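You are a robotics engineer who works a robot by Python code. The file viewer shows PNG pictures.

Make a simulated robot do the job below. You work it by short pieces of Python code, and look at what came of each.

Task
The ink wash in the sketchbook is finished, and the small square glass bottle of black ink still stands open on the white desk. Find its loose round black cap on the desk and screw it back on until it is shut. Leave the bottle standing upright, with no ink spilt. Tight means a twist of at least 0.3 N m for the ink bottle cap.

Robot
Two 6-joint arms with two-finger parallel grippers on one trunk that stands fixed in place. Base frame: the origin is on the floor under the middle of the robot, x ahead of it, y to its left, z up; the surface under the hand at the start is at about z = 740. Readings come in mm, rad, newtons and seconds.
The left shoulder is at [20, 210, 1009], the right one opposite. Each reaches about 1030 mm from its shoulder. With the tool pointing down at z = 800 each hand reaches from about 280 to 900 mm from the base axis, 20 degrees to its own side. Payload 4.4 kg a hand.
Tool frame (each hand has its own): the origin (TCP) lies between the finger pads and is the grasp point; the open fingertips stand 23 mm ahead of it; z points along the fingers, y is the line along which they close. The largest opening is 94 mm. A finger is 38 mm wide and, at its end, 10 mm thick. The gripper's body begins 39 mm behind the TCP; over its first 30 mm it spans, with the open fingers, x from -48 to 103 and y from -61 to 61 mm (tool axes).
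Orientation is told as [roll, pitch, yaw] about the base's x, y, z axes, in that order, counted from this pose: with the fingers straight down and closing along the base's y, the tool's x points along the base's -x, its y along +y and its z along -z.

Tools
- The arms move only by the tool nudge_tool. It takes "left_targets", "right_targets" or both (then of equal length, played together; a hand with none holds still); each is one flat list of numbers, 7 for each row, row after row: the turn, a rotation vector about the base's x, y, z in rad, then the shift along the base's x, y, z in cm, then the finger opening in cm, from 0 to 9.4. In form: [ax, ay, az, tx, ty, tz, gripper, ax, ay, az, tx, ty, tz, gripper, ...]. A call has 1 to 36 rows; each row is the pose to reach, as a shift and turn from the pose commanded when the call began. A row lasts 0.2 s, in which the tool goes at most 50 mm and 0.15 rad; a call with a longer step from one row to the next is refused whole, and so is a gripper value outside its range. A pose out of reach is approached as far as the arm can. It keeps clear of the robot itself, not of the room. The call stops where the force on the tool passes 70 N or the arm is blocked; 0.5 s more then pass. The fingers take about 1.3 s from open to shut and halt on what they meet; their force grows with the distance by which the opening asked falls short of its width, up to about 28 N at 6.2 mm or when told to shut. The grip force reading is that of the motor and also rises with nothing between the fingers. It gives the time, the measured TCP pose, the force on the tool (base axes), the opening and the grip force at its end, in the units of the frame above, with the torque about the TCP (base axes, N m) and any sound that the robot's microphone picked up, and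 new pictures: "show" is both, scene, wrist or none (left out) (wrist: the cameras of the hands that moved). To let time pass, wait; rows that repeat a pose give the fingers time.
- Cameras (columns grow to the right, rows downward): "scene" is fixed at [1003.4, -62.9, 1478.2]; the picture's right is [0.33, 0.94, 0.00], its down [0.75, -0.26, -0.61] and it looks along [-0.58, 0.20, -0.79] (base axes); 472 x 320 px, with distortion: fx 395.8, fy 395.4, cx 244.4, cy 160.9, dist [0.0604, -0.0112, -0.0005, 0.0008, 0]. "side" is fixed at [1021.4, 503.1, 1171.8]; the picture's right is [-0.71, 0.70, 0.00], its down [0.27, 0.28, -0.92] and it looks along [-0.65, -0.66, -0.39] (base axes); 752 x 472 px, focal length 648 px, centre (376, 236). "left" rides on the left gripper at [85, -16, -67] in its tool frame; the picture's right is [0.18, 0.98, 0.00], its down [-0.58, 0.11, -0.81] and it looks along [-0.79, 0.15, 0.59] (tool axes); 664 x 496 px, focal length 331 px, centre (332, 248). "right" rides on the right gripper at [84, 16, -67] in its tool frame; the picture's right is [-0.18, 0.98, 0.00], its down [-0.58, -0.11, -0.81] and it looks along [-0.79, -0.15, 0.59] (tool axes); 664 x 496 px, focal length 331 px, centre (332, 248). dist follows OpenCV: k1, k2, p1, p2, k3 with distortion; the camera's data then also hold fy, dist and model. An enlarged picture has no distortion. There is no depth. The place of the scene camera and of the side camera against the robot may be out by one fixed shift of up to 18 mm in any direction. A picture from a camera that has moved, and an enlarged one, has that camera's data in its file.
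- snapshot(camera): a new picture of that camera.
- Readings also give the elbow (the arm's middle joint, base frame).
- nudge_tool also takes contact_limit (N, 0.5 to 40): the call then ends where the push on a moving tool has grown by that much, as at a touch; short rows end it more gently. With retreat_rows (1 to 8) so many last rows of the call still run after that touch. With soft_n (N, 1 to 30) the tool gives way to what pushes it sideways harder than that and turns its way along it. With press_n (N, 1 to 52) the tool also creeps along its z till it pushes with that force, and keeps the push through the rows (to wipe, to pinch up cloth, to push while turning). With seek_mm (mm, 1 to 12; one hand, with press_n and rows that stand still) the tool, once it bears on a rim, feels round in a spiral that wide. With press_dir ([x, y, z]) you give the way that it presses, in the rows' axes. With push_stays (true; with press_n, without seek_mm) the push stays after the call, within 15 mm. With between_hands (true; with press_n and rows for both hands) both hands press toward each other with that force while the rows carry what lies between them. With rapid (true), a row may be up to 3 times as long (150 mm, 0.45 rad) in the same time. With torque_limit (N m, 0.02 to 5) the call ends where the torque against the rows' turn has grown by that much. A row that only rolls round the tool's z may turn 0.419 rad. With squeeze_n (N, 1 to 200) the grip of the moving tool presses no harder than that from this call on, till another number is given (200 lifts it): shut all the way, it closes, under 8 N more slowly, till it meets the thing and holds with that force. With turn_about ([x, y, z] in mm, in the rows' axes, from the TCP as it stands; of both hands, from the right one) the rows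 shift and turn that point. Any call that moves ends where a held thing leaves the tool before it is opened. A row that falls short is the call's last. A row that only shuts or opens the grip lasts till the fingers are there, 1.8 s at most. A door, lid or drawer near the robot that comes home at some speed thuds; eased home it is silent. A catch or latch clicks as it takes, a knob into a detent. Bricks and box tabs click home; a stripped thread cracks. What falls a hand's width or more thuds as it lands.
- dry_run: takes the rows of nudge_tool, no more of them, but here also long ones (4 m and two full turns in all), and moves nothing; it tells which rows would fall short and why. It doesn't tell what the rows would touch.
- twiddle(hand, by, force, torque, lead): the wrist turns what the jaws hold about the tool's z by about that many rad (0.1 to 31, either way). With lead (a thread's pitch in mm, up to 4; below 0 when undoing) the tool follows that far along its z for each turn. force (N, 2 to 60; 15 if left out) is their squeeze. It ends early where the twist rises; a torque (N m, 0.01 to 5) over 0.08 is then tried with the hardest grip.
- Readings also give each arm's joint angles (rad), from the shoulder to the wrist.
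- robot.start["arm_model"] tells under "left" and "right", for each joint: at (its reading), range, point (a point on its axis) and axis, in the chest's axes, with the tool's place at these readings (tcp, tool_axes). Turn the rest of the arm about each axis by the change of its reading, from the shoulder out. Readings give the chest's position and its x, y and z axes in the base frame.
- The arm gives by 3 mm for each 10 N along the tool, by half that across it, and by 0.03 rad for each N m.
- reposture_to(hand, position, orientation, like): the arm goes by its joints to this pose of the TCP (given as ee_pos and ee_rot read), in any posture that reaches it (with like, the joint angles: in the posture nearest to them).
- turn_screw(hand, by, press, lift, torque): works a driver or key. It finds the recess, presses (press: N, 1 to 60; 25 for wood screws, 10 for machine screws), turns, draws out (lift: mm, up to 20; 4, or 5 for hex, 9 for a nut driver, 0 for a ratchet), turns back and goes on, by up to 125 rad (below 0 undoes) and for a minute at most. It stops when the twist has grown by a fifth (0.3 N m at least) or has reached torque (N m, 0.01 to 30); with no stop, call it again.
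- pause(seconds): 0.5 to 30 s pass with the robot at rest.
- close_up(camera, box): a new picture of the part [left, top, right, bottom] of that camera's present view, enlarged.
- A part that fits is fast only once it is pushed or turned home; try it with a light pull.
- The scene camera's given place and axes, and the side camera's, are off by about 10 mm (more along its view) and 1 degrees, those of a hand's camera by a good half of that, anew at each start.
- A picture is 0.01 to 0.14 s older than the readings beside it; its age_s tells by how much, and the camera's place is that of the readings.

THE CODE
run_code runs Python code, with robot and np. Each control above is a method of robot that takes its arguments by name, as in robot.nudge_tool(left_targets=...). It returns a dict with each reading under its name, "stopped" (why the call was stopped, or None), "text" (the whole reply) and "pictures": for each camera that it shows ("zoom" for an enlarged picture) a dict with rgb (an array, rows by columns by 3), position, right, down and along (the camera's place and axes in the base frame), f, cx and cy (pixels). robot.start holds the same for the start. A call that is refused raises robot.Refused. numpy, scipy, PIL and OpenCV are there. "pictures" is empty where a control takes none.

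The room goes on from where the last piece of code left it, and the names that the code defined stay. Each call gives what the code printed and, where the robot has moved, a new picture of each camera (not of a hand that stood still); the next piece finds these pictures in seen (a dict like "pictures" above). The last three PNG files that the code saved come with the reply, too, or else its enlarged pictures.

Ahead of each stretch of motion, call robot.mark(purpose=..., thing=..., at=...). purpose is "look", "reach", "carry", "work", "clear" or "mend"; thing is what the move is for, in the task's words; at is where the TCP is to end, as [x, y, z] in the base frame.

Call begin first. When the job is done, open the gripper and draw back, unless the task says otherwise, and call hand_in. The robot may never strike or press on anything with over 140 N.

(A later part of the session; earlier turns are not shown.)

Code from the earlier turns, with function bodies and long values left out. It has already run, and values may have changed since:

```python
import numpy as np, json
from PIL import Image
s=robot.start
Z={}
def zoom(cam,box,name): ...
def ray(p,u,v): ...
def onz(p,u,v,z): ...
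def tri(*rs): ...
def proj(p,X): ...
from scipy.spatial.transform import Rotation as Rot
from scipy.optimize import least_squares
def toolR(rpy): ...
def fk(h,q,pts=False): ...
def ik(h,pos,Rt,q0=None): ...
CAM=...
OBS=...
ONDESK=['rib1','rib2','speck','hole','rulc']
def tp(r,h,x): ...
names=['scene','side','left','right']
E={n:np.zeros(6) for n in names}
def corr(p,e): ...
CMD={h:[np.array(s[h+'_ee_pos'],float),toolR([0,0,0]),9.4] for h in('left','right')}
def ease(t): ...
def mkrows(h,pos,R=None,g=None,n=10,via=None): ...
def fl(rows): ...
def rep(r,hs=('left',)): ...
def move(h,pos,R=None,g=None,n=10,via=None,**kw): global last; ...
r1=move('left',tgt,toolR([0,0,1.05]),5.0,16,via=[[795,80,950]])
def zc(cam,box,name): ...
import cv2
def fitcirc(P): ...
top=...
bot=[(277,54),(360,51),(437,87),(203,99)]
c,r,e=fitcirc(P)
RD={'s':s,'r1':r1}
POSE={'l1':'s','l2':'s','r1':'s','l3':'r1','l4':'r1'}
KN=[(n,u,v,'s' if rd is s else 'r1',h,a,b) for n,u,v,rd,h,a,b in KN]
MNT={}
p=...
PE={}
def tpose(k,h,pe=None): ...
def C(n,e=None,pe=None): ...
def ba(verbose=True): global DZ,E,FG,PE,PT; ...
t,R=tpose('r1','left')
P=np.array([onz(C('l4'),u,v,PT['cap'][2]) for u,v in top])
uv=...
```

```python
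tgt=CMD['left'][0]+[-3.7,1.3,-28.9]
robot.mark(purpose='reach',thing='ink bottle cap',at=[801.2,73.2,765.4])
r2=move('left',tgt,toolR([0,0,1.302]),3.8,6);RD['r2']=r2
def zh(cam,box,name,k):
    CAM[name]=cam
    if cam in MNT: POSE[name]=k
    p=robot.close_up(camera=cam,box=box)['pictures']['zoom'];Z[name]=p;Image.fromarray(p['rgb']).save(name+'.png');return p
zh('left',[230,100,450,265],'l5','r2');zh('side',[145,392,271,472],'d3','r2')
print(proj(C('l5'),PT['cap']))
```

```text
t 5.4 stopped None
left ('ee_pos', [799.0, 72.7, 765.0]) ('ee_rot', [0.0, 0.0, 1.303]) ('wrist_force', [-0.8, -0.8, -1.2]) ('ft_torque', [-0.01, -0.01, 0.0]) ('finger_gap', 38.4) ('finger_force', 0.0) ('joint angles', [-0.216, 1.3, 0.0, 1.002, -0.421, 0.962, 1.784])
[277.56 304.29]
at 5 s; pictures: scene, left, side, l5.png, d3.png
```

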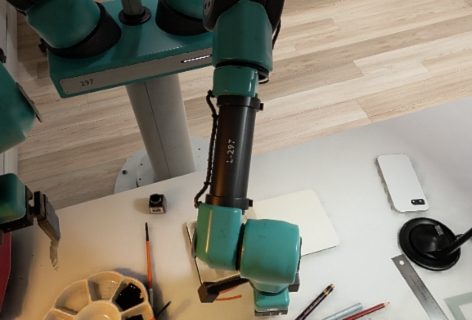

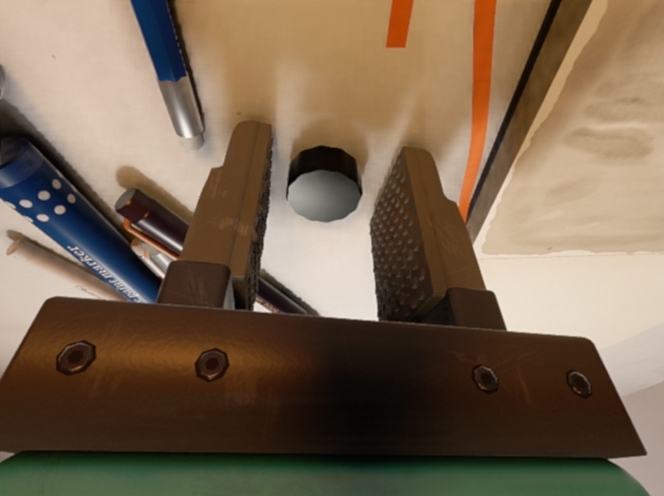

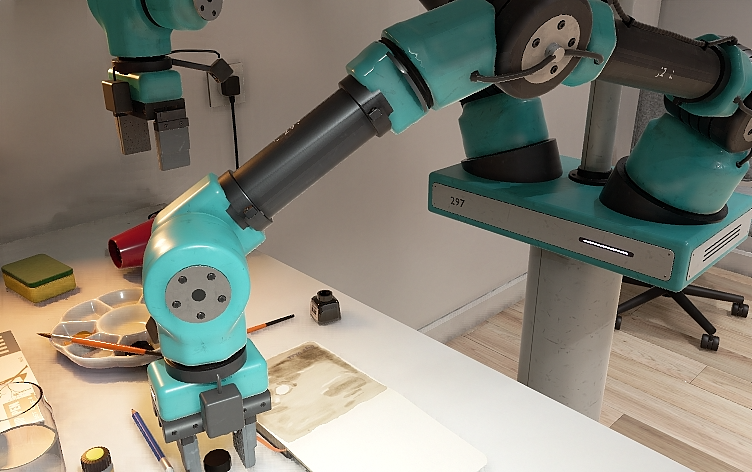

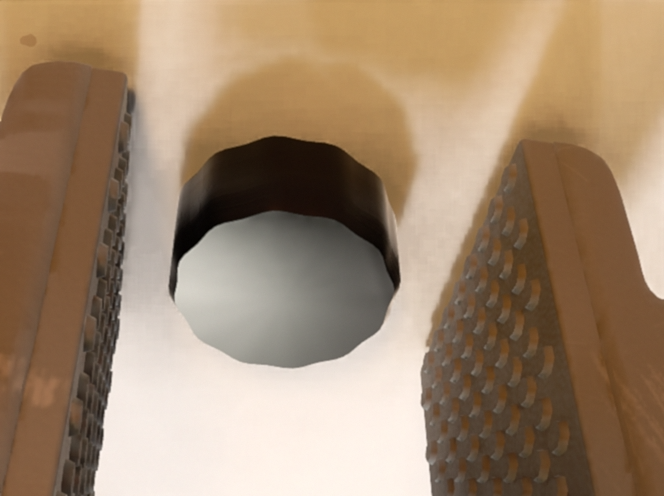

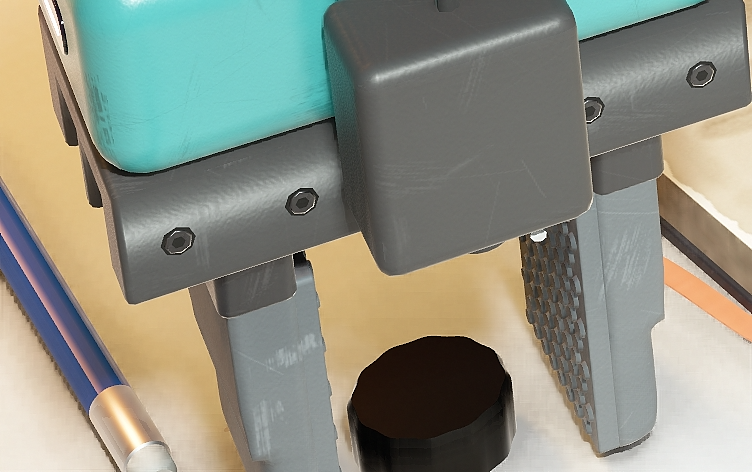

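```python
top5=[(275,210),(332,219),(376,246),(395,286),(382,326),(346,355),(295,367),(241,361),(196,336),(175,297),(184,255),(222,223)]
P=np.array([onz(C('l5'),u,v,750.8) for u,v in top5]);c,r,e=fitcirc(P);print(c,r,e)
OBS['cap'].append(('l5',*proj(C('l5'),[*c,750.8])));OBS['sp2'].append(('l5',28,40))
Z['l6']=seen['left'];CAM['l6']='left';POSE['l6']='r2'
OBS['rib1'].append(('l6',386.3,47.3));OBS['rib2'].append(('l6',405.3,47))
OBS['lobeA']=[('l5',175,297),('l4',163,353)];OBS['lobeB']=[('l5',395,286),('l4',497,263)]
for k in('lobeA','lobeB'): print([onz(C(n),u,v,750.8) for n,u,v in OBS[k]])
KN+=[('l5',127,74,'r2','left',1,-1),('l5',522,140,'r2','left',1,1),('l5',422,370,'r2','left',-1,1),('d3',599,454,'r2','left',-1,1),('d3',534,369,'r2','left',1,1)]
ba()
t,R=tpose('r2','left');print(t,'cap in tool',R.T@(PT['cap']-t),'cmd',CMD['left'][0])
for k in RD: print(k,fk('left',RD[k]['left_joint angles'])[0],tpose(k,'left')[0])
```

```text
[800.27  71.93] 11.90390517991347 0.04652782889501871
[array([812.11,  71.11, 750.8 ]), array([813.18,  72.74, 750.8 ])]
[array([788.31,  71.45, 750.8 ]), array([789.18,  73.33, 750.8 ])]
  res cap dc [1.07 6.96]
  res cap l4 [-1.39 -0.48]
  res cap l5 [1.58 1.02]
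  res rib2 l6 [1.22 0.06]
  res sp2 l3 [0.75 1.34]
  res sp2 l5 [-0.73 -1.08]
  res lobeA l5 [-1.    0.53]
  kn dr [2.86 2.71]
  kn dr [-2.21  2.66]
  kn sl [2.14 1.09]
  kn l3 [ 0.67 -5.91]
  kn d2 [0.22 2.34]
  kn d2 [2.2  4.25]
  kn l5 [-0.4   2.03]
  kn l5 [-4.39  0.59]
  kn l5 [ 0.19 -7.55]
  kn d3 [ 1.69 14.42]
  kn d3 [ -1.05 -33.35]
cost 161.44824641676425 desk [741.44  17.63  23.02   0.76] 0.6392455235366241
scene [23.39 11.27 13.07] [-0.26 -0.09  0.31]
side [  7.92   4.47 -20.35] [ 0.45 -0.42 -0.03]
left [0.88 2.15 9.43] [ 0.19  0.36 -0.2 ]
right [ 0.13  2.48 -9.5 ] [ 0.07  0.48 -0.2 ]
('r1', 'left') [-0.64 -0.72 -0.08] [ 0.43 -0.09  1.61]
('r2', 'left') [ 0.38  1.22 -0.8 ] [ 2.47 -1.67 -2.81]
('s', 'left') [ 0.38 -0.55 -0.05] [ 1.22 -0.86  0.3 ]
('s', 'right') [-0.16 -0.03  0.93] [-0.3   0.12  0.7 ]
neck [546.02 -71.04 779.48] [1.   0.96 1.14]
cap [800.35  72.54 751.44] [0.41 0.44 0.61]
[799.38  73.92 764.2 ] cap in tool [ 1.1  -1.29 12.76] cmd [799.3  73.3 766.1]
s [ 563.24  287.43 1062.53] [ 564.78  287.45 1062.95]
r1 [803.63  71.54 795.01] [804.06  71.38 794.22]
r2 [798.24  73.51 765.28] [799.38  73.92 764.2 ]
at 5 s; pictures: none, as the robot has not moved
```

```python
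KN=[k for k in KN if not(k[0]=='d3' and k[5]==1)]
ba()
t,R=tpose('r2','left');print(t,'cap in tool',R.T@(PT['cap']-t),'base',PT['cap']-t,'cmd',CMD['left'][0])
```

```text
kn l3 [ 2.29 -0.53]
cost 17.527945805175477 desk [739.53  18.49  23.     0.79] 0.652583165508672
scene [23.1  10.06 11.72] [-0.37 -0.05  0.32]
side [  6.98   2.52 -22.77] [ 0.22 -0.29 -0.06]
left [0.61 1.46 9.07] [ 0.06  0.42 -0.04]
right [ 0.71  1.73 -9.66] [ 0.09  0.22 -0.15]
('r1', 'left') [-0.18 -0.55 -0.19] [-0.49 -0.52  1.72]
('r2', 'left') [0.56 0.45 0.19] [ 0.51  0.76 -1.52]
('s', 'left') [-0.07 -0.09 -0.03] [0.21 0.35 0.28]
('s', 'right') [-0.34  0.12  0.06] [-0.03  0.18  0.34]
neck [544.68 -71.35 776.84] [1.01 0.97 1.17]
cap [800.82  72.83 750.47] [0.41 0.44 0.62]
[799.56  73.15 765.19] cap in tool [-0.03 -1.31 14.72] base [  1.26  -0.32 -14.72] cmd [799.3  73.3 766.1]
at 5 s; pictures: none, as the robot has not moved
```

```python
robot.mark(purpose='reach',thing='ink bottle cap',at=[800.8,72.8,765.2])
r3=robot.nudge_tool(left_targets=[0,0,0,0.1,-0.02,0,3.0, 0,0,0,0.1,-0.02,0,0.0]);rep(r3);RD['r3']=r3
CMD['left'][0]=CMD['left'][0]+[1,-.2,0];CMD['left'][2]=0
zh('left',[230,100,450,265],'l7','r3');zh('side',[145,392,271,472],'d4','r3')
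```

```text
t 6.0 stopped None
left ('ee_pos', [800.5, 71.8, 766.3]) ('ee_rot', [0.0, 0.0, 1.303]) ('wrist_force', [1.0, -0.1, -0.3]) ('ft_torque', [-0.04, 0.01, 0.02]) ('finger_gap', 25.8) ('finger_force', 27.5) ('joint angles', [-0.216, 1.302, 0.0, 0.995, -0.419, 0.965, 1.782])
at 6 s; pictures: scene, left, side, l7.png, d4.png
```

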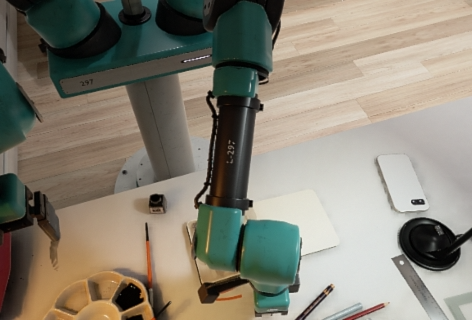

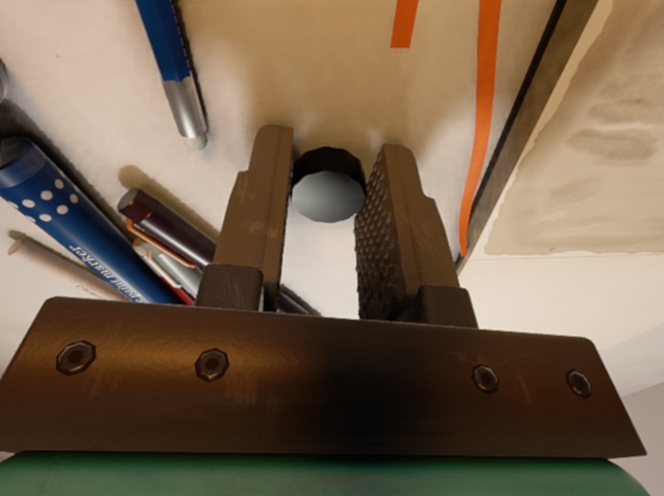

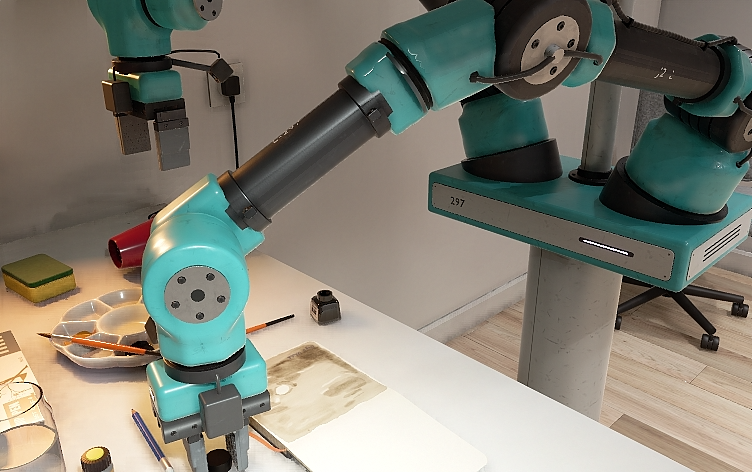

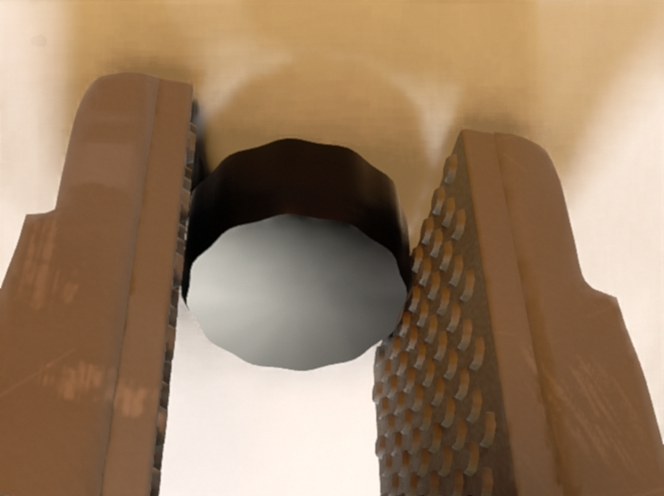

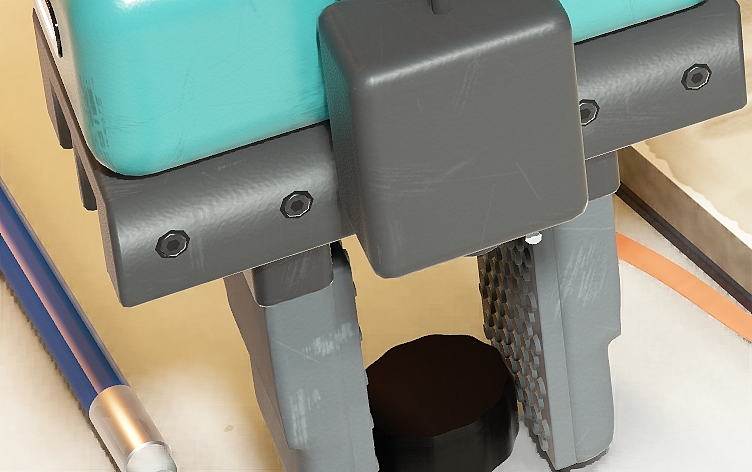

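```python
tgt=[544.6,-71.3,826];via=[[800,73,860],[600,-40,870]]
print(ik('left',np.array([544.6,-71.3,800]),toolR([0,0,1.72])))
rows,_=mkrows('left',tgt,toolR([0,0,1.72]),0,15,via=via)
print(robot.dry_run(left_targets=fl(rows))['text'])
robot.mark(purpose='carry',thing='ink bottle cap',at=tgt)
r4=move('left',tgt,toolR([0,0,1.72]),0,15,via=via);RD['r4']=r4
zh('left',[220,60,440,225],'l8','r4');zh('side',[262,245,388,330],'d5','r4');zh('scene',[117,160,197,220],'s5','r4');
```

```text
(array([-0.54,  1.01,  0.  ,  1.91, -0.66,  0.5 ,  2.89]), np.float64(5.269776916336802e-19))
every row is in reach
t 9.3 stopped None
left ('ee_pos', [543.9, -71.2, 825.7]) ('ee_rot', [-0.002, 0.001, 1.721]) ('wrist_force', [0.0, -0.6, -1.0]) ('ft_torque', [0.01, 0.04, 0.0]) ('finger_gap', 25.4) ('finger_force', 28.3) ('joint angles', [-0.562, 0.962, 0.0, 1.913, -0.602, 0.539, 2.845])
at 9 s; pictures: scene, left, side, l8.png, d5.png, s5.png
```

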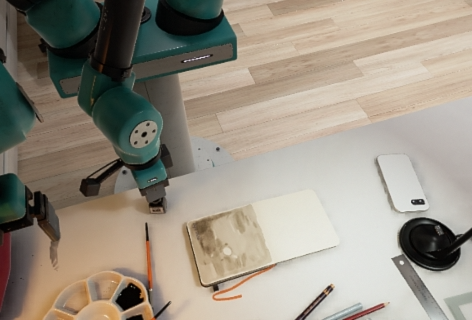

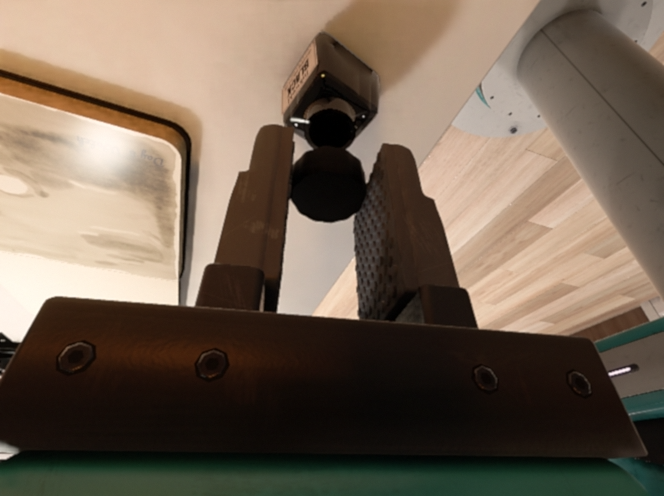

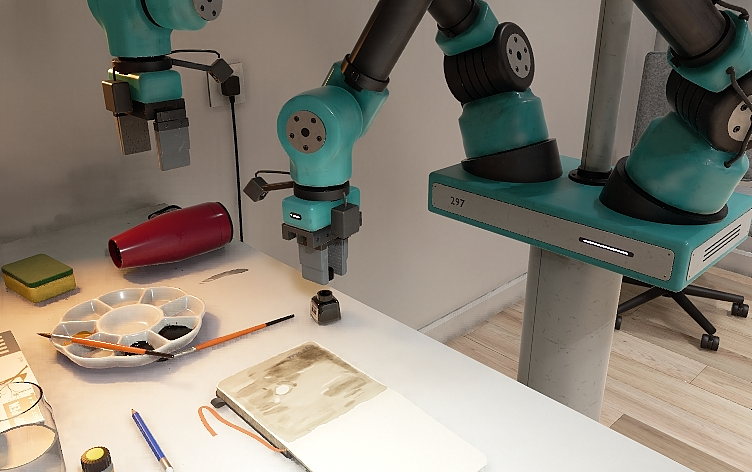

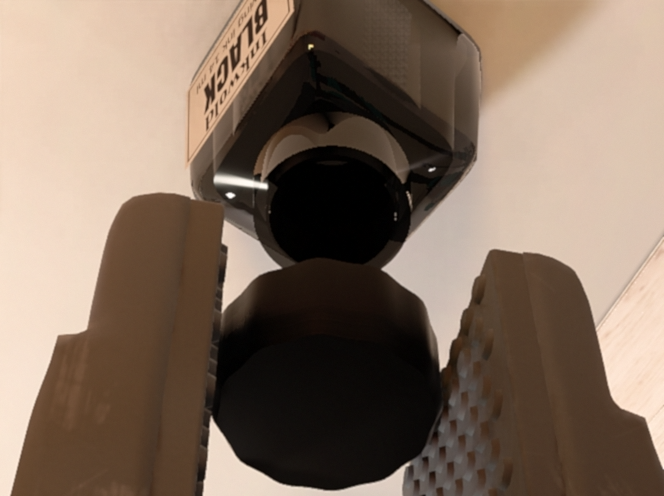

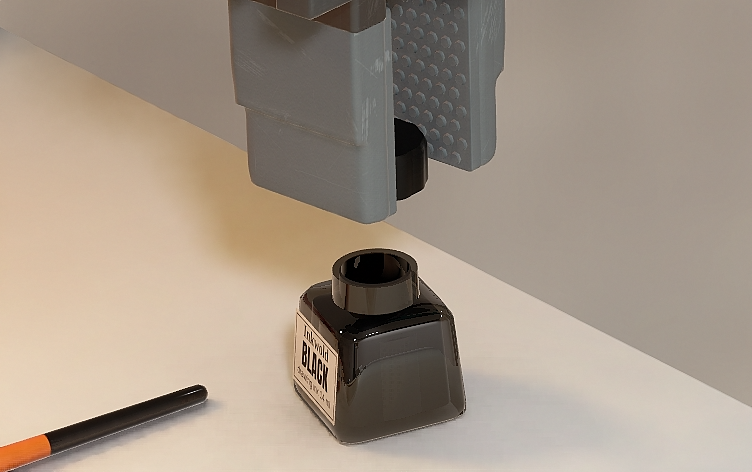

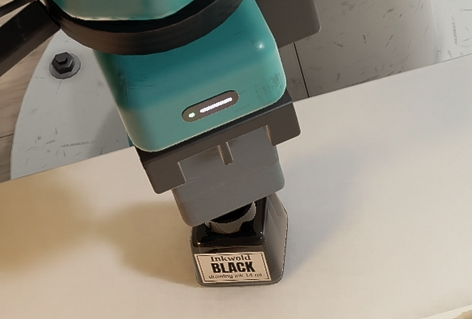

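```python
def gam(n,g=.5): Image.fromarray((255*(Z[n]['rgb']/255.)**g).astype('uint8')).save(n+'.png')
zh('left',[270,68,394,161],'l9','r4');gam('l9')
zh('side',[280,262,380,330],'d6','r4');gam('d6',.7)
zh('scene',[128,180,186,219],'s6','r4');gam('s6',.7)
```

```text
at 9 s; pictures: l9.png, d6.png, s6.png
```

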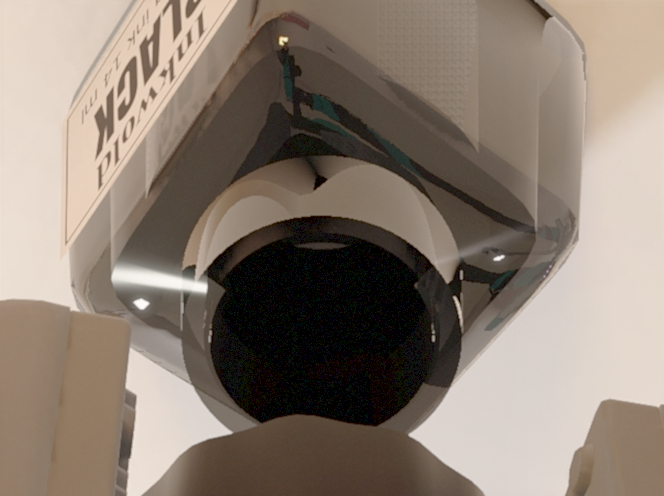

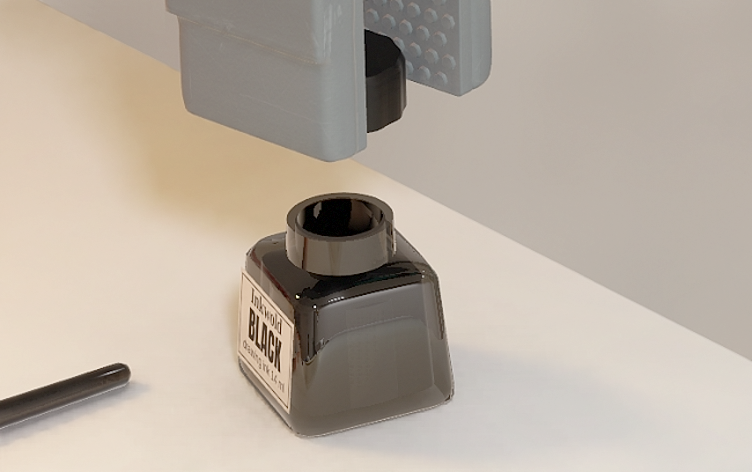

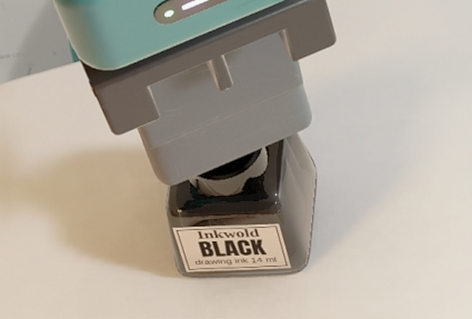

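```python
rim=[(320,216),(250,234),(210,266),(390,232),(430,262),(181,335),(190,378),(215,415),(462,335),(451,382),(425,420)]
P=np.array([onz(C('l9'),u,v,776.8) for u,v in rim]);c,r,e=fitcirc(P);print(c,r,e)
OBS['neck']+= [('l9',*proj(C('l9'),[*c,776.8])),('d6',340,217.5)]
OBS['labTR']=[('l9',64,259),('d6',294,322),('s6',281,225),('sb',266,181)]
OBS['labBR']=[('l9',63,117),('d6',289,414),('s6',290.5,267)]
OBS['labTL']=[('l8',298,11),('d6',243,270),('s6',172,227)]
KN+=[('d5',396,213,'r4','left',-1,-1),('d5',471,171,'r4','left',-1,1),('l9',130,320,'r4','left',1,-1),('l9',603,400,'r4','left',1,1)]
ba()
t,R=tpose('r4','left');print(t,'neck in tool',R.T@(PT['neck']-t),'base',PT['neck']-t,'cmd',CMD['left'][0])
top7=[(288,214),(346,222),(389,250),(407,291),(356,359),(304,370),(250,364),(206,337),(187,298),(197,257),(235,225)]
top8=[(u+30.1,v+120.2) for u,v in top7]
P=np.array([onz(C('l8'),u,v,t[2]-14.75) for u,v in top8]);c,r,e=fitcirc(P);print('cap',c,r,e,R.T@(np.r_[c,t[2]-14.75]-t))
o,d=ray(C('d6'),406,90);n=np.array([-d[1],d[0]]);print('cap side radius',abs((c-o[:2])@n/np.linalg.norm(n)))
for uv in[(286,220),(394,216)]:
    o,d=ray(C('d6'),*uv);n=np.array([-d[1],d[0]]);print('neck side radius',abs((PT['neck'][:2]-o[:2])@n/np.linalg.norm(n)))
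for k in('labTR','labBR','labTL'):print(k,PT[k])
def overlay(n,circs,g=.6,out=None):
    im=(255*(Z[n]['rgb']/255.)**g).astype('uint8').copy();a=np.linspace(0,2*np.pi,48,endpoint=False)
    for cc,rr,col in circs:
        for u,v in proj(C(n),np.array(cc)+rr*np.c_[np.cos(a),np.sin(a),0*a]): cv2.circle(im,(int(round(u)),int(round(v))),1,col,-1)
    Image.fromarray(im).save((out or n+'o')+'.png')
N=PT['neck']
cs=[(N,10,(0,255,0)),(N-[0,0,7.5],10,(255,255,0)),(np.r_[c,t[2]-14.75],12,(255,0,0)),(np.r_[c,t[2]-25.7],12.5,(0,128,255))]
overlay('l8',cs);overlay('d6',cs)
```

```text
[543.86 -72.71] 10.078407569324 0.049505846025115645
  res lobeB l5 [-0.98  0.72]
  res labTR d6 [1.16 3.94]
  res labTR sb [-1.79  0.63]
  kn l3 [ 2.36 -0.34]
cost 25.08077784013669 desk [739.36  18.53  23.     0.88] 0.631828829738965
scene [25.2   9.73 10.4 ] [-0.37 -0.25  0.3 ]
side [  6.91   2.14 -23.31] [ 0.2  -0.27 -0.05]
left [0.62 1.59 8.79] [ 0.08  0.44 -0.1 ]
right [ 1.07  1.53 -9.32] [ 0.09  0.16 -0.17]
('r1', 'left') [-0.19 -0.69 -0.26] [-0.55 -0.51  1.68]
('r2', 'left') [0.54 0.27 0.07] [ 0.49  0.76 -1.58]
('r3', 'left') [-0.  0.  0.] [ 0. -0. -0.]
('r4', 'left') [0.33 0.32 0.07] [ 0.44 -0.23  0.29]
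('s', 'left') [-0.32 -0.04  0.07] [0.35 0.83 0.16]
('s', 'right') [-0.4   0.06  0.09] [-0.18  0.2   0.28]
neck [544.09 -72.08 776.35] [0.48 0.5  0.7 ]
cap [800.79  72.69 750.37] [0.38 0.42 0.61]
[544.23 -70.88 825.77] neck in tool [ 1.13  0.44 49.41] base [ -0.14  -1.2  -49.41] cmd [544.6 -71.3 826. ]
cap [544.17 -70.5 ] 12.10563799054706 0.07470984408939513 [-0.4   0.04 14.75]
cap side radius 12.266959207924595
neck side radius 10.416405571125184
neck side radius 10.242237687656367
labTR [562.63 -63.96 762.88]
labBR [564.53 -64.76 744.22]
labTL [554.49 -89.16 762.52]
at 9 s; pictures: l8o.png, d6o.png
```

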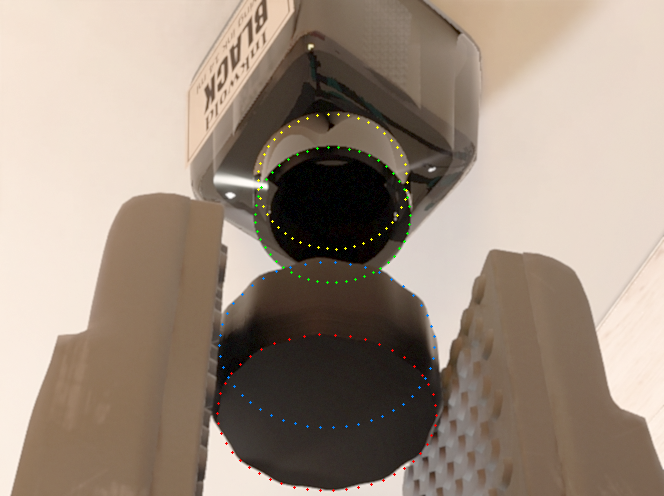

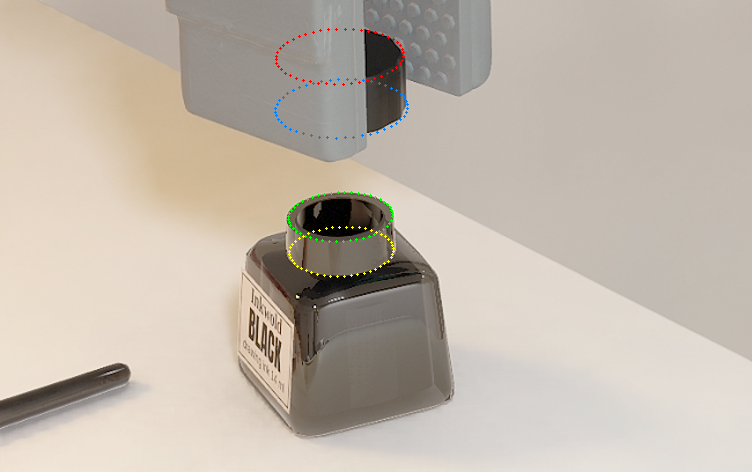

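```python
dz=[-2,-6,-11,-16,-19.5,-21.5,-23,-24,-25,-26,-27,-28,-29,-30,-31]
fr=[.25,.6,.9]+[1]*12
rows=[[0,0,0,-0.01*f,-0.13*f,z/10,0] for z,f in zip(dz,fr)]
robot.mark(purpose='carry',thing='ink bottle cap',at=[544.1,-72.2,798])
r5=robot.nudge_tool(left_targets=fl(rows),contact_limit=3);print(r5['text']);RD['r5']=r5
zh('left',[220,70,440,235],'l10','r5');gam('l10',.6);zh('side',[280,262,380,330],'d7','r5');gam('d7',.7)
```

```text
time_s: 11.9
left_ee_pos: [544.6, -74.1, 802.4]
left_ee_rot: [-0.002, 0.001, 1.72]
left_wrist_force: [0.2, 0.8, 0.2]
left_ft_torque: [-0.01, 0.02, 0.01]
left_finger_gap: 25.4
left_finger_force: 28.1
left_joint angles: [-0.55, 1.002, 0.0, 1.915, -0.653, 0.503, 2.889]
left_elbow: [378.1, 80.8, 1288.2]
right_ee_pos: [665.8, -263.3, 968.5]
right_ee_rot: [0.0, 0.0, -0.001]
right_wrist_force: [-1.5, 0.0, 1.1]
right_ft_torque: [-0.02, 0.01, 0.0]
right_finger_gap: 93.9
right_finger_force: 0.0
right_joint angles: [-0.096, 0.663, 0.0, 1.646, -0.445, 0.918, 0.384]
right_elbow: [338.3, -297.6, 1343.7]
left joints allow a turn about the tool's z of: [5.934, 0.0]
chest position: [-1.1, 0.0, 1009.4]
chest axes: [[1.0, 0.0, 0.0], [0.0, 1.0, 0.0], [0.0, 0.0, 1.0]]
stopped in row 10 (left hand): the force on the tool changed by as much as was asked; the commanded pose now lies on the row's line, as far along as the tool got
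at 12 s; pictures: scene, left, side, l10.png, d7.png
```

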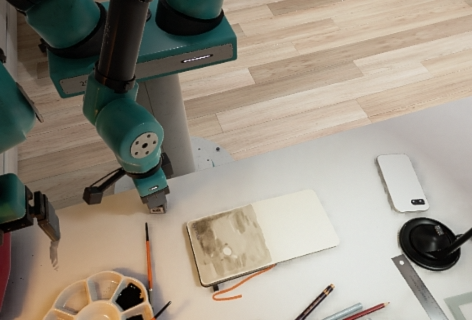

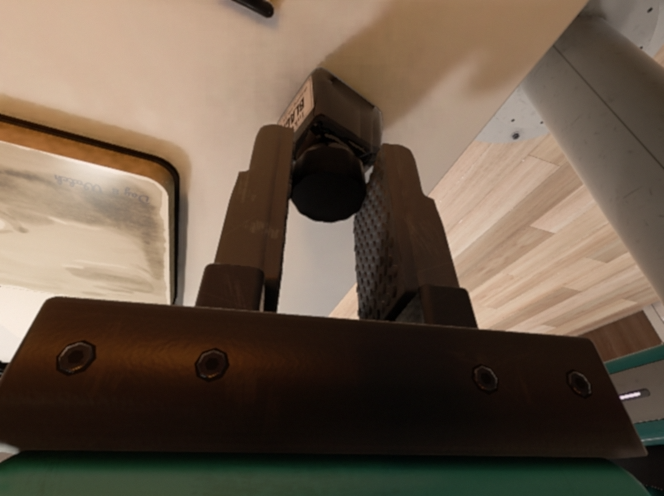

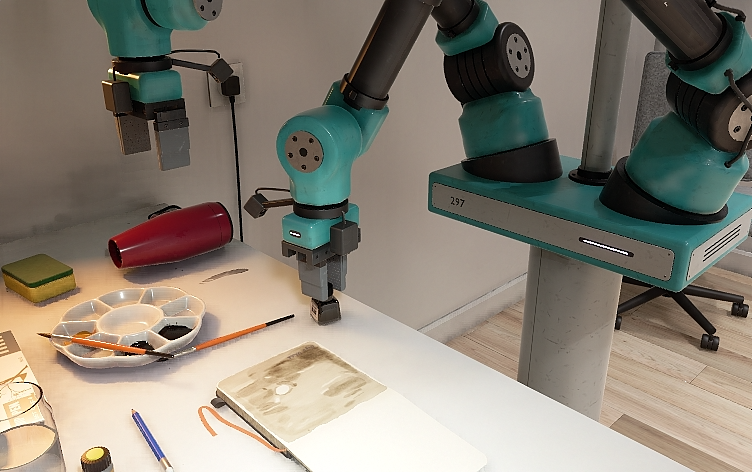

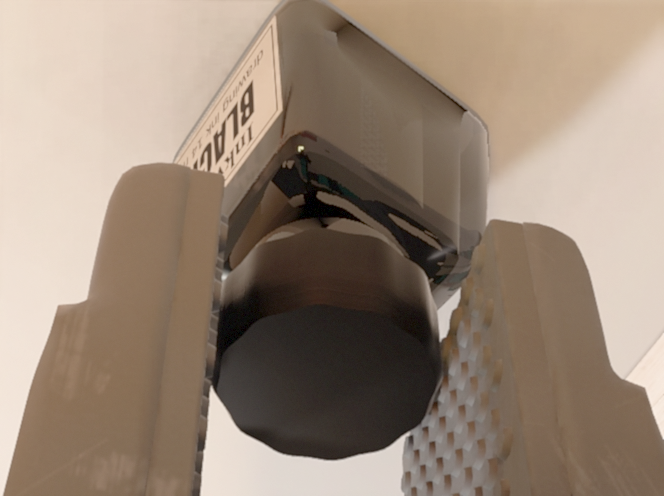

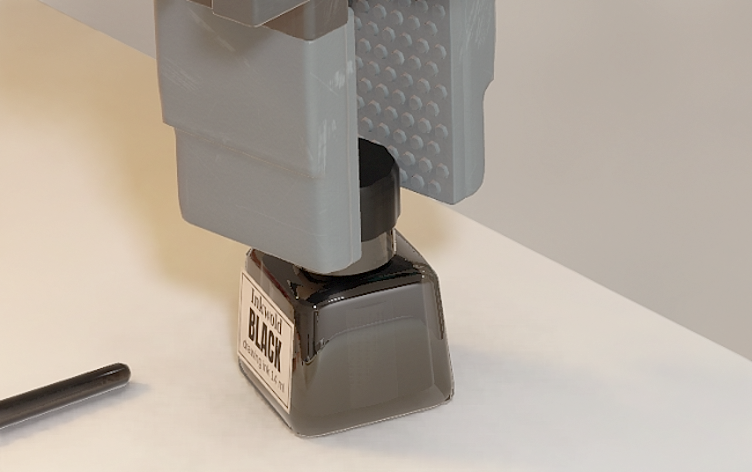

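```python
Z['l11']=seen['left'];CAM['l11']='left';POSE['l11']='r5'
OBS['labTL'].append(('l10',283,111))
OBS['labBL']=[('l10',277,14),('s6',184.5,271),('d6',238,350)]
KN+=[('d7',361,258,'r5','left',-1,-1),('d7',454,205,'r5','left',-1,1),('d6',366,147,'r4','left',-1,-1),('d6',461,96,'r4','left',-1,1)]
ba()
t,R=tpose('r5','left');print(t,'neck in tool',R.T@(PT['neck']-t),'base',PT['neck']-t, fk('left',r5['left_joint angles'])[0],fk('left',r4['left_joint angles'])[0])
N=PT['neck'];c=t+R@[-.2,0,14.75]
cs=[(N,10.2,(0,255,0)),(N-[0,0,7.5],10.1,(255,255,0)),(c,12,(255,0,0)),(c-[0,0,11],12.5,(0,128,255))]
overlay('l10',cs);overlay('d7',cs)
print(Z['l10']['position']-Z['l8']['position'])
```

```text
res lobeB l5 [-0.98  0.72]
  res labTR d6 [1.15 3.83]
  res labTR sb [-1.79  0.74]
  kn l3 [ 2.36 -0.29]
cost 26.43956011723092 desk [739.48  18.52  23.     0.88] 0.6220825056533292
scene [25.34 10.19 10.4 ] [-0.33 -0.26  0.3 ]
side [  7.15   2.66 -23.09] [ 0.25 -0.3  -0.06]
left [0.64 1.6  8.8 ] [ 0.09  0.44 -0.11]
right [ 1.1   1.51 -9.17] [ 0.09  0.18 -0.19]
('r1', 'left') [-0.22 -0.73 -0.22] [-0.55 -0.5   1.7 ]
('r2', 'left') [0.52 0.23 0.13] [ 0.5   0.78 -1.55]
('r3', 'left') [ 0. -0.  0.] [-0. -0. -0.]
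('r4', 'left') [0.54 0.29 0.32] [ 0.55 -0.36  0.37]
('r5', 'left') [-0.33  0.26 -0.46] [-0.06  0.09 -0.08]
('s', 'left') [-0.28 -0.11  0.05] [0.35 0.87 0.18]
('s', 'right') [-0.27 -0.02  0.22] [-0.26  0.17  0.38]
neck [544.32 -72.17 776.71] [0.38 0.41 0.62]
cap [800.76  72.63 750.45] [0.37 0.41 0.6 ]
[544.27 -73.84 801.94] neck in tool [-1.67 -0.25 25.22] base [  0.05   1.67 -25.22] [543.2  -73.21 802.48] [543.19 -70.75 825.96]
[ -1.1  -3.6 -24.1]
at 12 s; pictures: l10o.png, d7o.png
```

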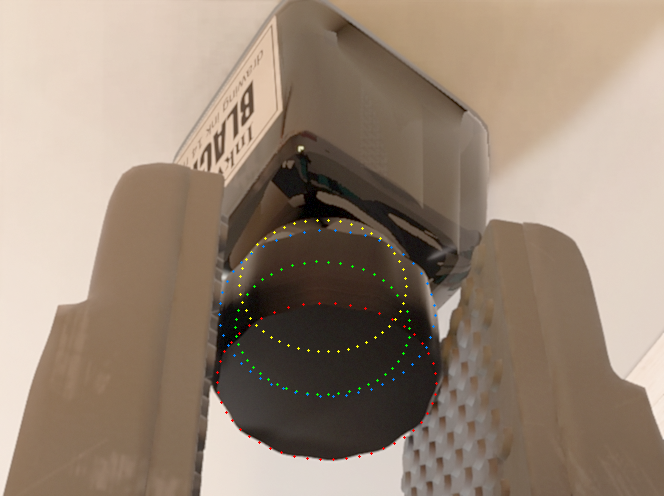

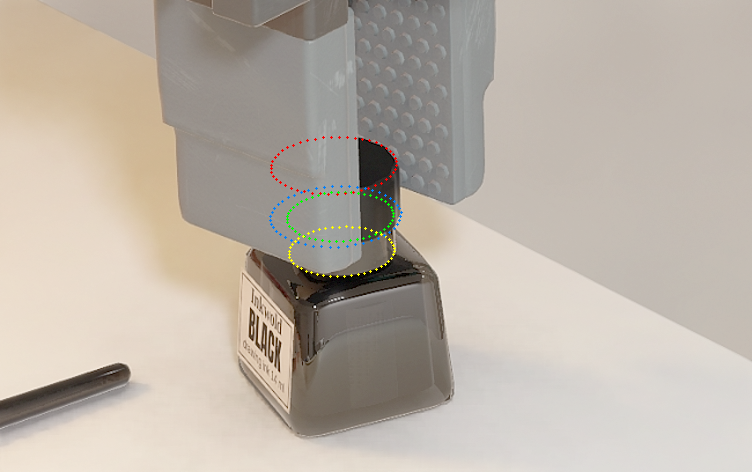

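```python
pts=[(0,.5,.8),(0,1.3,.8),(0,1.3,0),(0,1.3,-1),(0,1.3,-2),(0,1.3,-3),(0,1.3,-4),(0,1.3,-5),(0,1.3,-6),(0,1.3,-7)]
rows=[[0,0,0,x/10,y/10,z/10,0] for x,y,z in pts]
robot.mark(purpose='carry',thing='ink bottle cap',at=[544.3,-72.3,798])
r6=robot.nudge_tool(left_targets=fl(rows),contact_limit=3);rep(r6);RD['r6']=r6
print(fk('left',r6['left_joint angles'])[0])
zh('left',[220,70,440,235],'l12','r6');gam('l12',.6);zh('side',[280,262,380,330],'d8','r6');gam('d8',.7)
```

```text
t 14.0 stopped stopped in row 8 (left hand): the force on the tool changed by as much as was asked; the commanded pose now lies on the row's line, as far along as the tool got
left ('ee_pos', [544.3, -71.5, 799.2]) ('ee_rot', [-0.002, 0.001, 1.72]) ('wrist_force', [-0.3, 0.7, 1.1]) ('ft_torque', [-0.01, 0.01, 0.02]) ('finger_gap', 25.4) ('finger_force', 27.5) ('joint angles', [-0.546, 1.005, 0.0, 1.918, -0.665, 0.496, 2.897])
[543.63 -72.2  799.82]
at 14 s; pictures: scene, left, side, l12.png, d8.png
```

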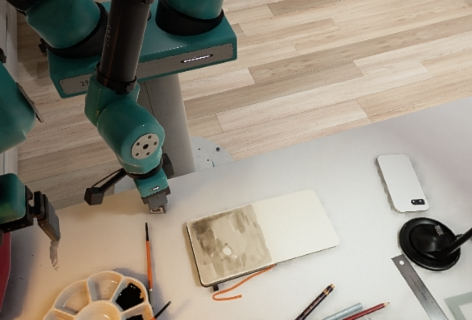

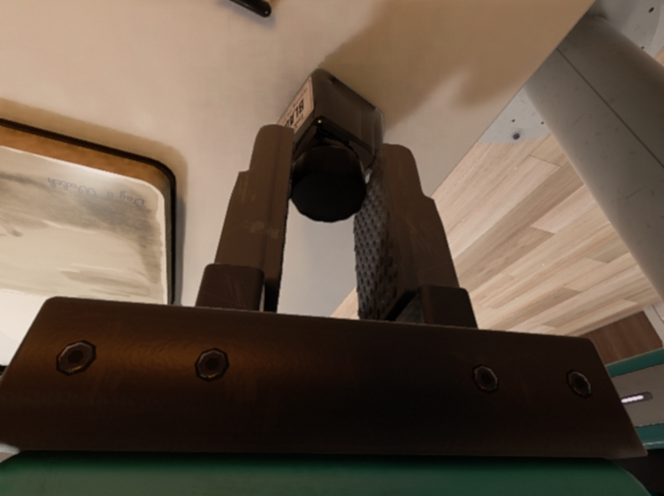

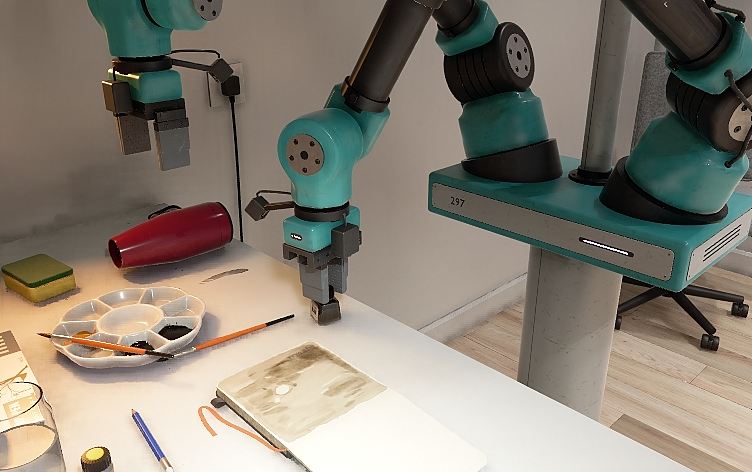

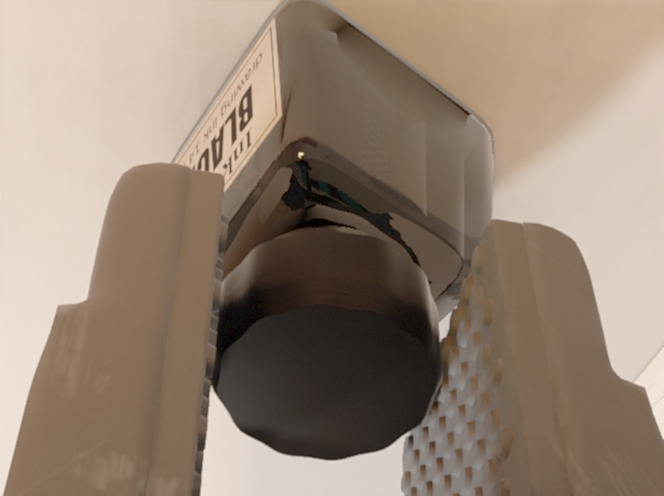

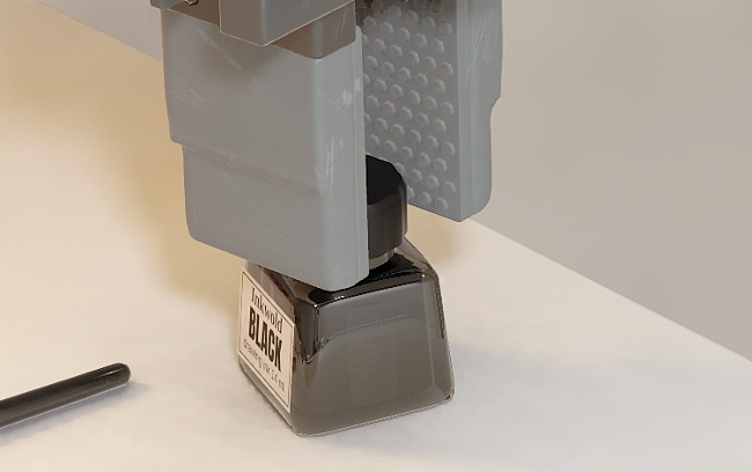

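```python
ang=np.r_[0.03,0.1,0.22,np.arange(0.4,3.01,0.2)]
rows=[[0,0,-a,0,0,0,0] for a in ang]
robot.mark(purpose='work',thing='ink bottle cap',at=[544.3,-72.2,797.5])
r7=robot.nudge_tool(left_targets=fl(rows),press_n=10,torque_limit=0.15);print(r7['text']);RD['r7']=r7
print(fk('left',r7['left_joint angles'])[0])
zh('left',[220,60,440,225],'l13','r7');gam('l13',.6);zh('side',[280,262,380,330],'d9','r7');gam('d9',.7);zh('scene',[128,180,186,219],'s7','r7');gam('s7',.7)
```

```text
time_s: 17.8
left_ee_pos: [544.4, -73.3, 797.5]
left_ee_rot: [0.0, -0.001, -1.278]
left_wrist_force: [-1.4, -0.1, 10.5]
left_ft_torque: [0.01, 0.06, 0.05]
left_finger_gap: 25.4
left_finger_force: 27.8
left_joint angles: [-0.545, 1.009, 0.0, 1.916, -0.663, 0.494, -0.101]
left_elbow: [378.2, 79.9, 1282.7]
right_ee_pos: [665.7, -263.1, 968.6]
right_ee_rot: [0.0, 0.0, -0.001]
right_wrist_force: [0.3, -0.5, 0.9]
right_ft_torque: [0.0, -0.01, 0.0]
right_finger_gap: 93.9
right_finger_force: 0.0
right_joint angles: [-0.096, 0.663, 0.0, 1.646, -0.445, 0.918, 0.384]
right_elbow: [338.3, -297.6, 1343.7]
left joints allow a turn about the tool's z of: [2.793, -3.142]
chest position: [-1.2, 0.0, 1009.4]
chest axes: [[1.0, 0.0001, 0.0001], [-0.0001, 1.0, 0.0], [-0.0001, 0.0, 1.0]]
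[543.62 -72.73 797.73]
at 18 s; pictures: scene, left, side, l13.png, d9.png, s7.png
```

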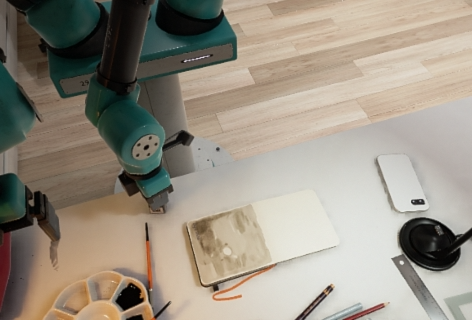

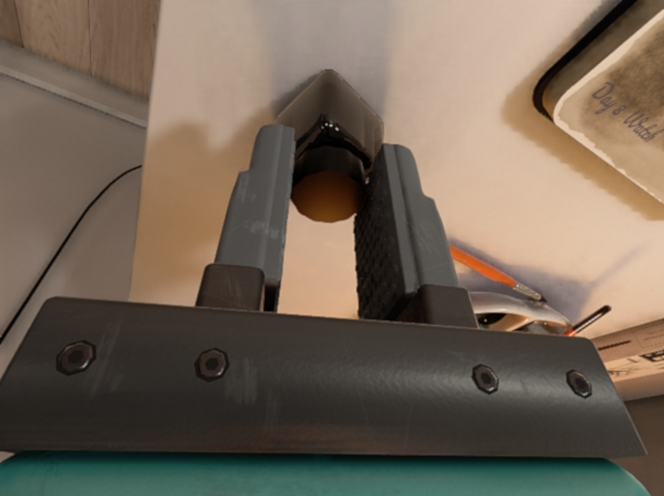

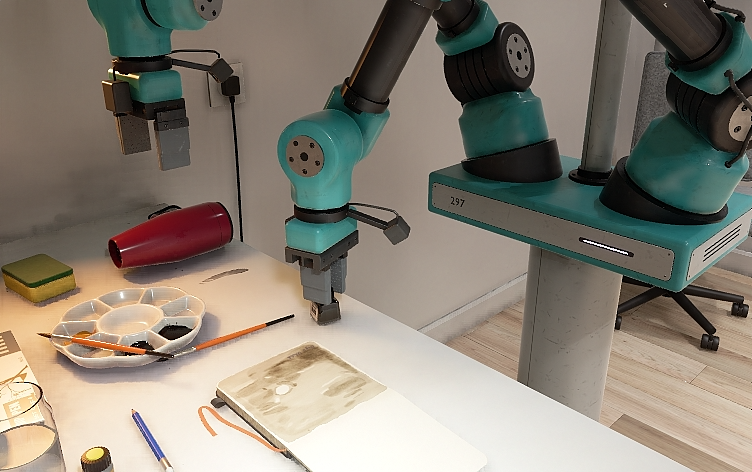

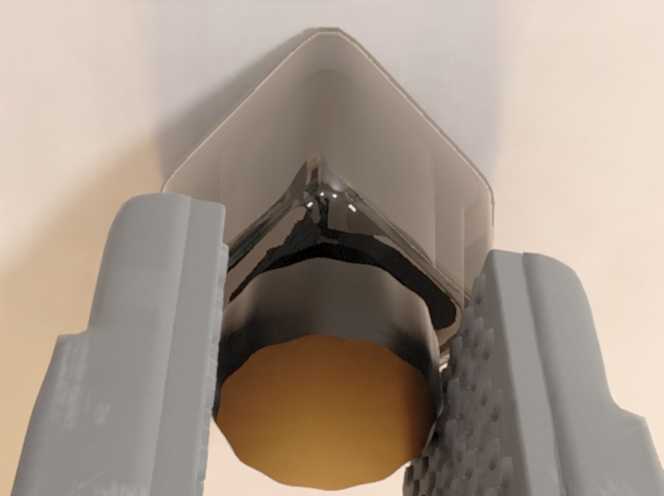

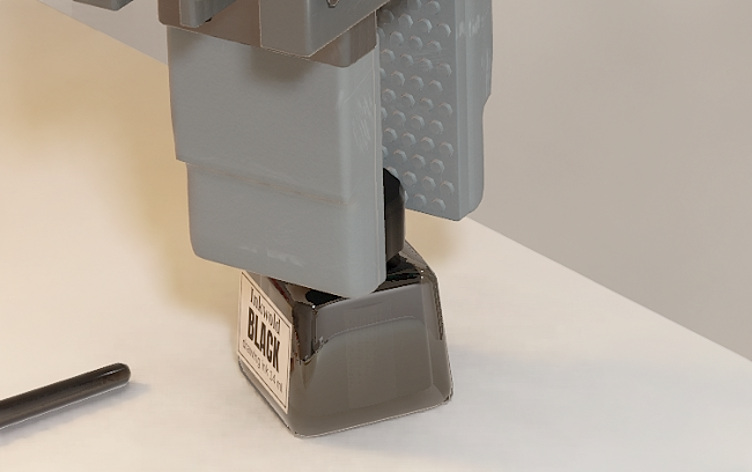

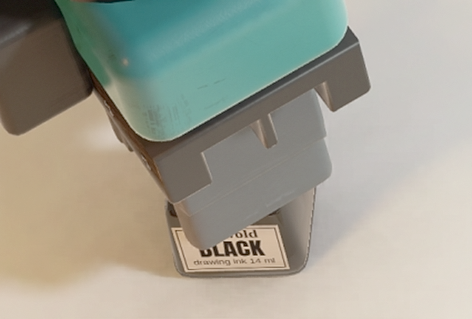

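```python
ang=np.r_[0.02,0.08,np.arange(0.2,2.61,0.12)]
rows=[[0,0,-a,0,0,0,0] for a in ang]
robot.mark(purpose='work',thing='ink bottle cap',at=[544.3,-72.2,796])
r8=robot.nudge_tool(left_targets=fl(rows),press_n=15,torque_limit=0.09);print(r8['text']);RD['r8']=r8
print(fk('left',r8['left_joint angles'])[0])
zh('left',[220,60,440,225],'l14','r8');gam('l14',.6);zh('side',[280,262,380,330],'d10','r8');gam('d10',.7);zh('scene',[128,180,186,219],'s8','r8');gam('s8',.7)
```

```text
time_s: 22.8
left_ee_pos: [544.5, -73.4, 795.8]
left_ee_rot: [-0.001, 0.005, 2.411]
left_wrist_force: [0.6, 0.3, 12.6]
left_ft_torque: [0.03, 0.02, 0.05]
left_finger_gap: 25.4
left_finger_force: 27.6
left_joint angles: [-0.545, 1.011, 0.0, 1.92, -0.677, 0.489, -2.686]
left_elbow: [379.4, 78.0, 1281.6]
right_ee_pos: [665.7, -263.3, 968.6]
right_ee_rot: [0.0, 0.0, -0.001]
right_wrist_force: [-0.7, -0.8, -0.1]
right_ft_torque: [-0.01, -0.01, -0.03]
right_finger_gap: 93.9
right_finger_force: 0.2
right_joint angles: [-0.096, 0.663, 0.0, 1.646, -0.445, 0.918, 0.384]
right_elbow: [338.3, -297.6, 1343.7]
left joints allow a turn about the tool's z of: [0.349, -5.585]
chest position: [-1.2, 0.0, 1009.4]
chest axes: [[1.0, 0.0, 0.0001], [0.0, 1.0, 0.0], [-0.0001, 0.0, 1.0]]
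[543.06 -73.04 796.22]
at 23 s; pictures: scene, left, side, l14.png, d10.png, s8.png
```

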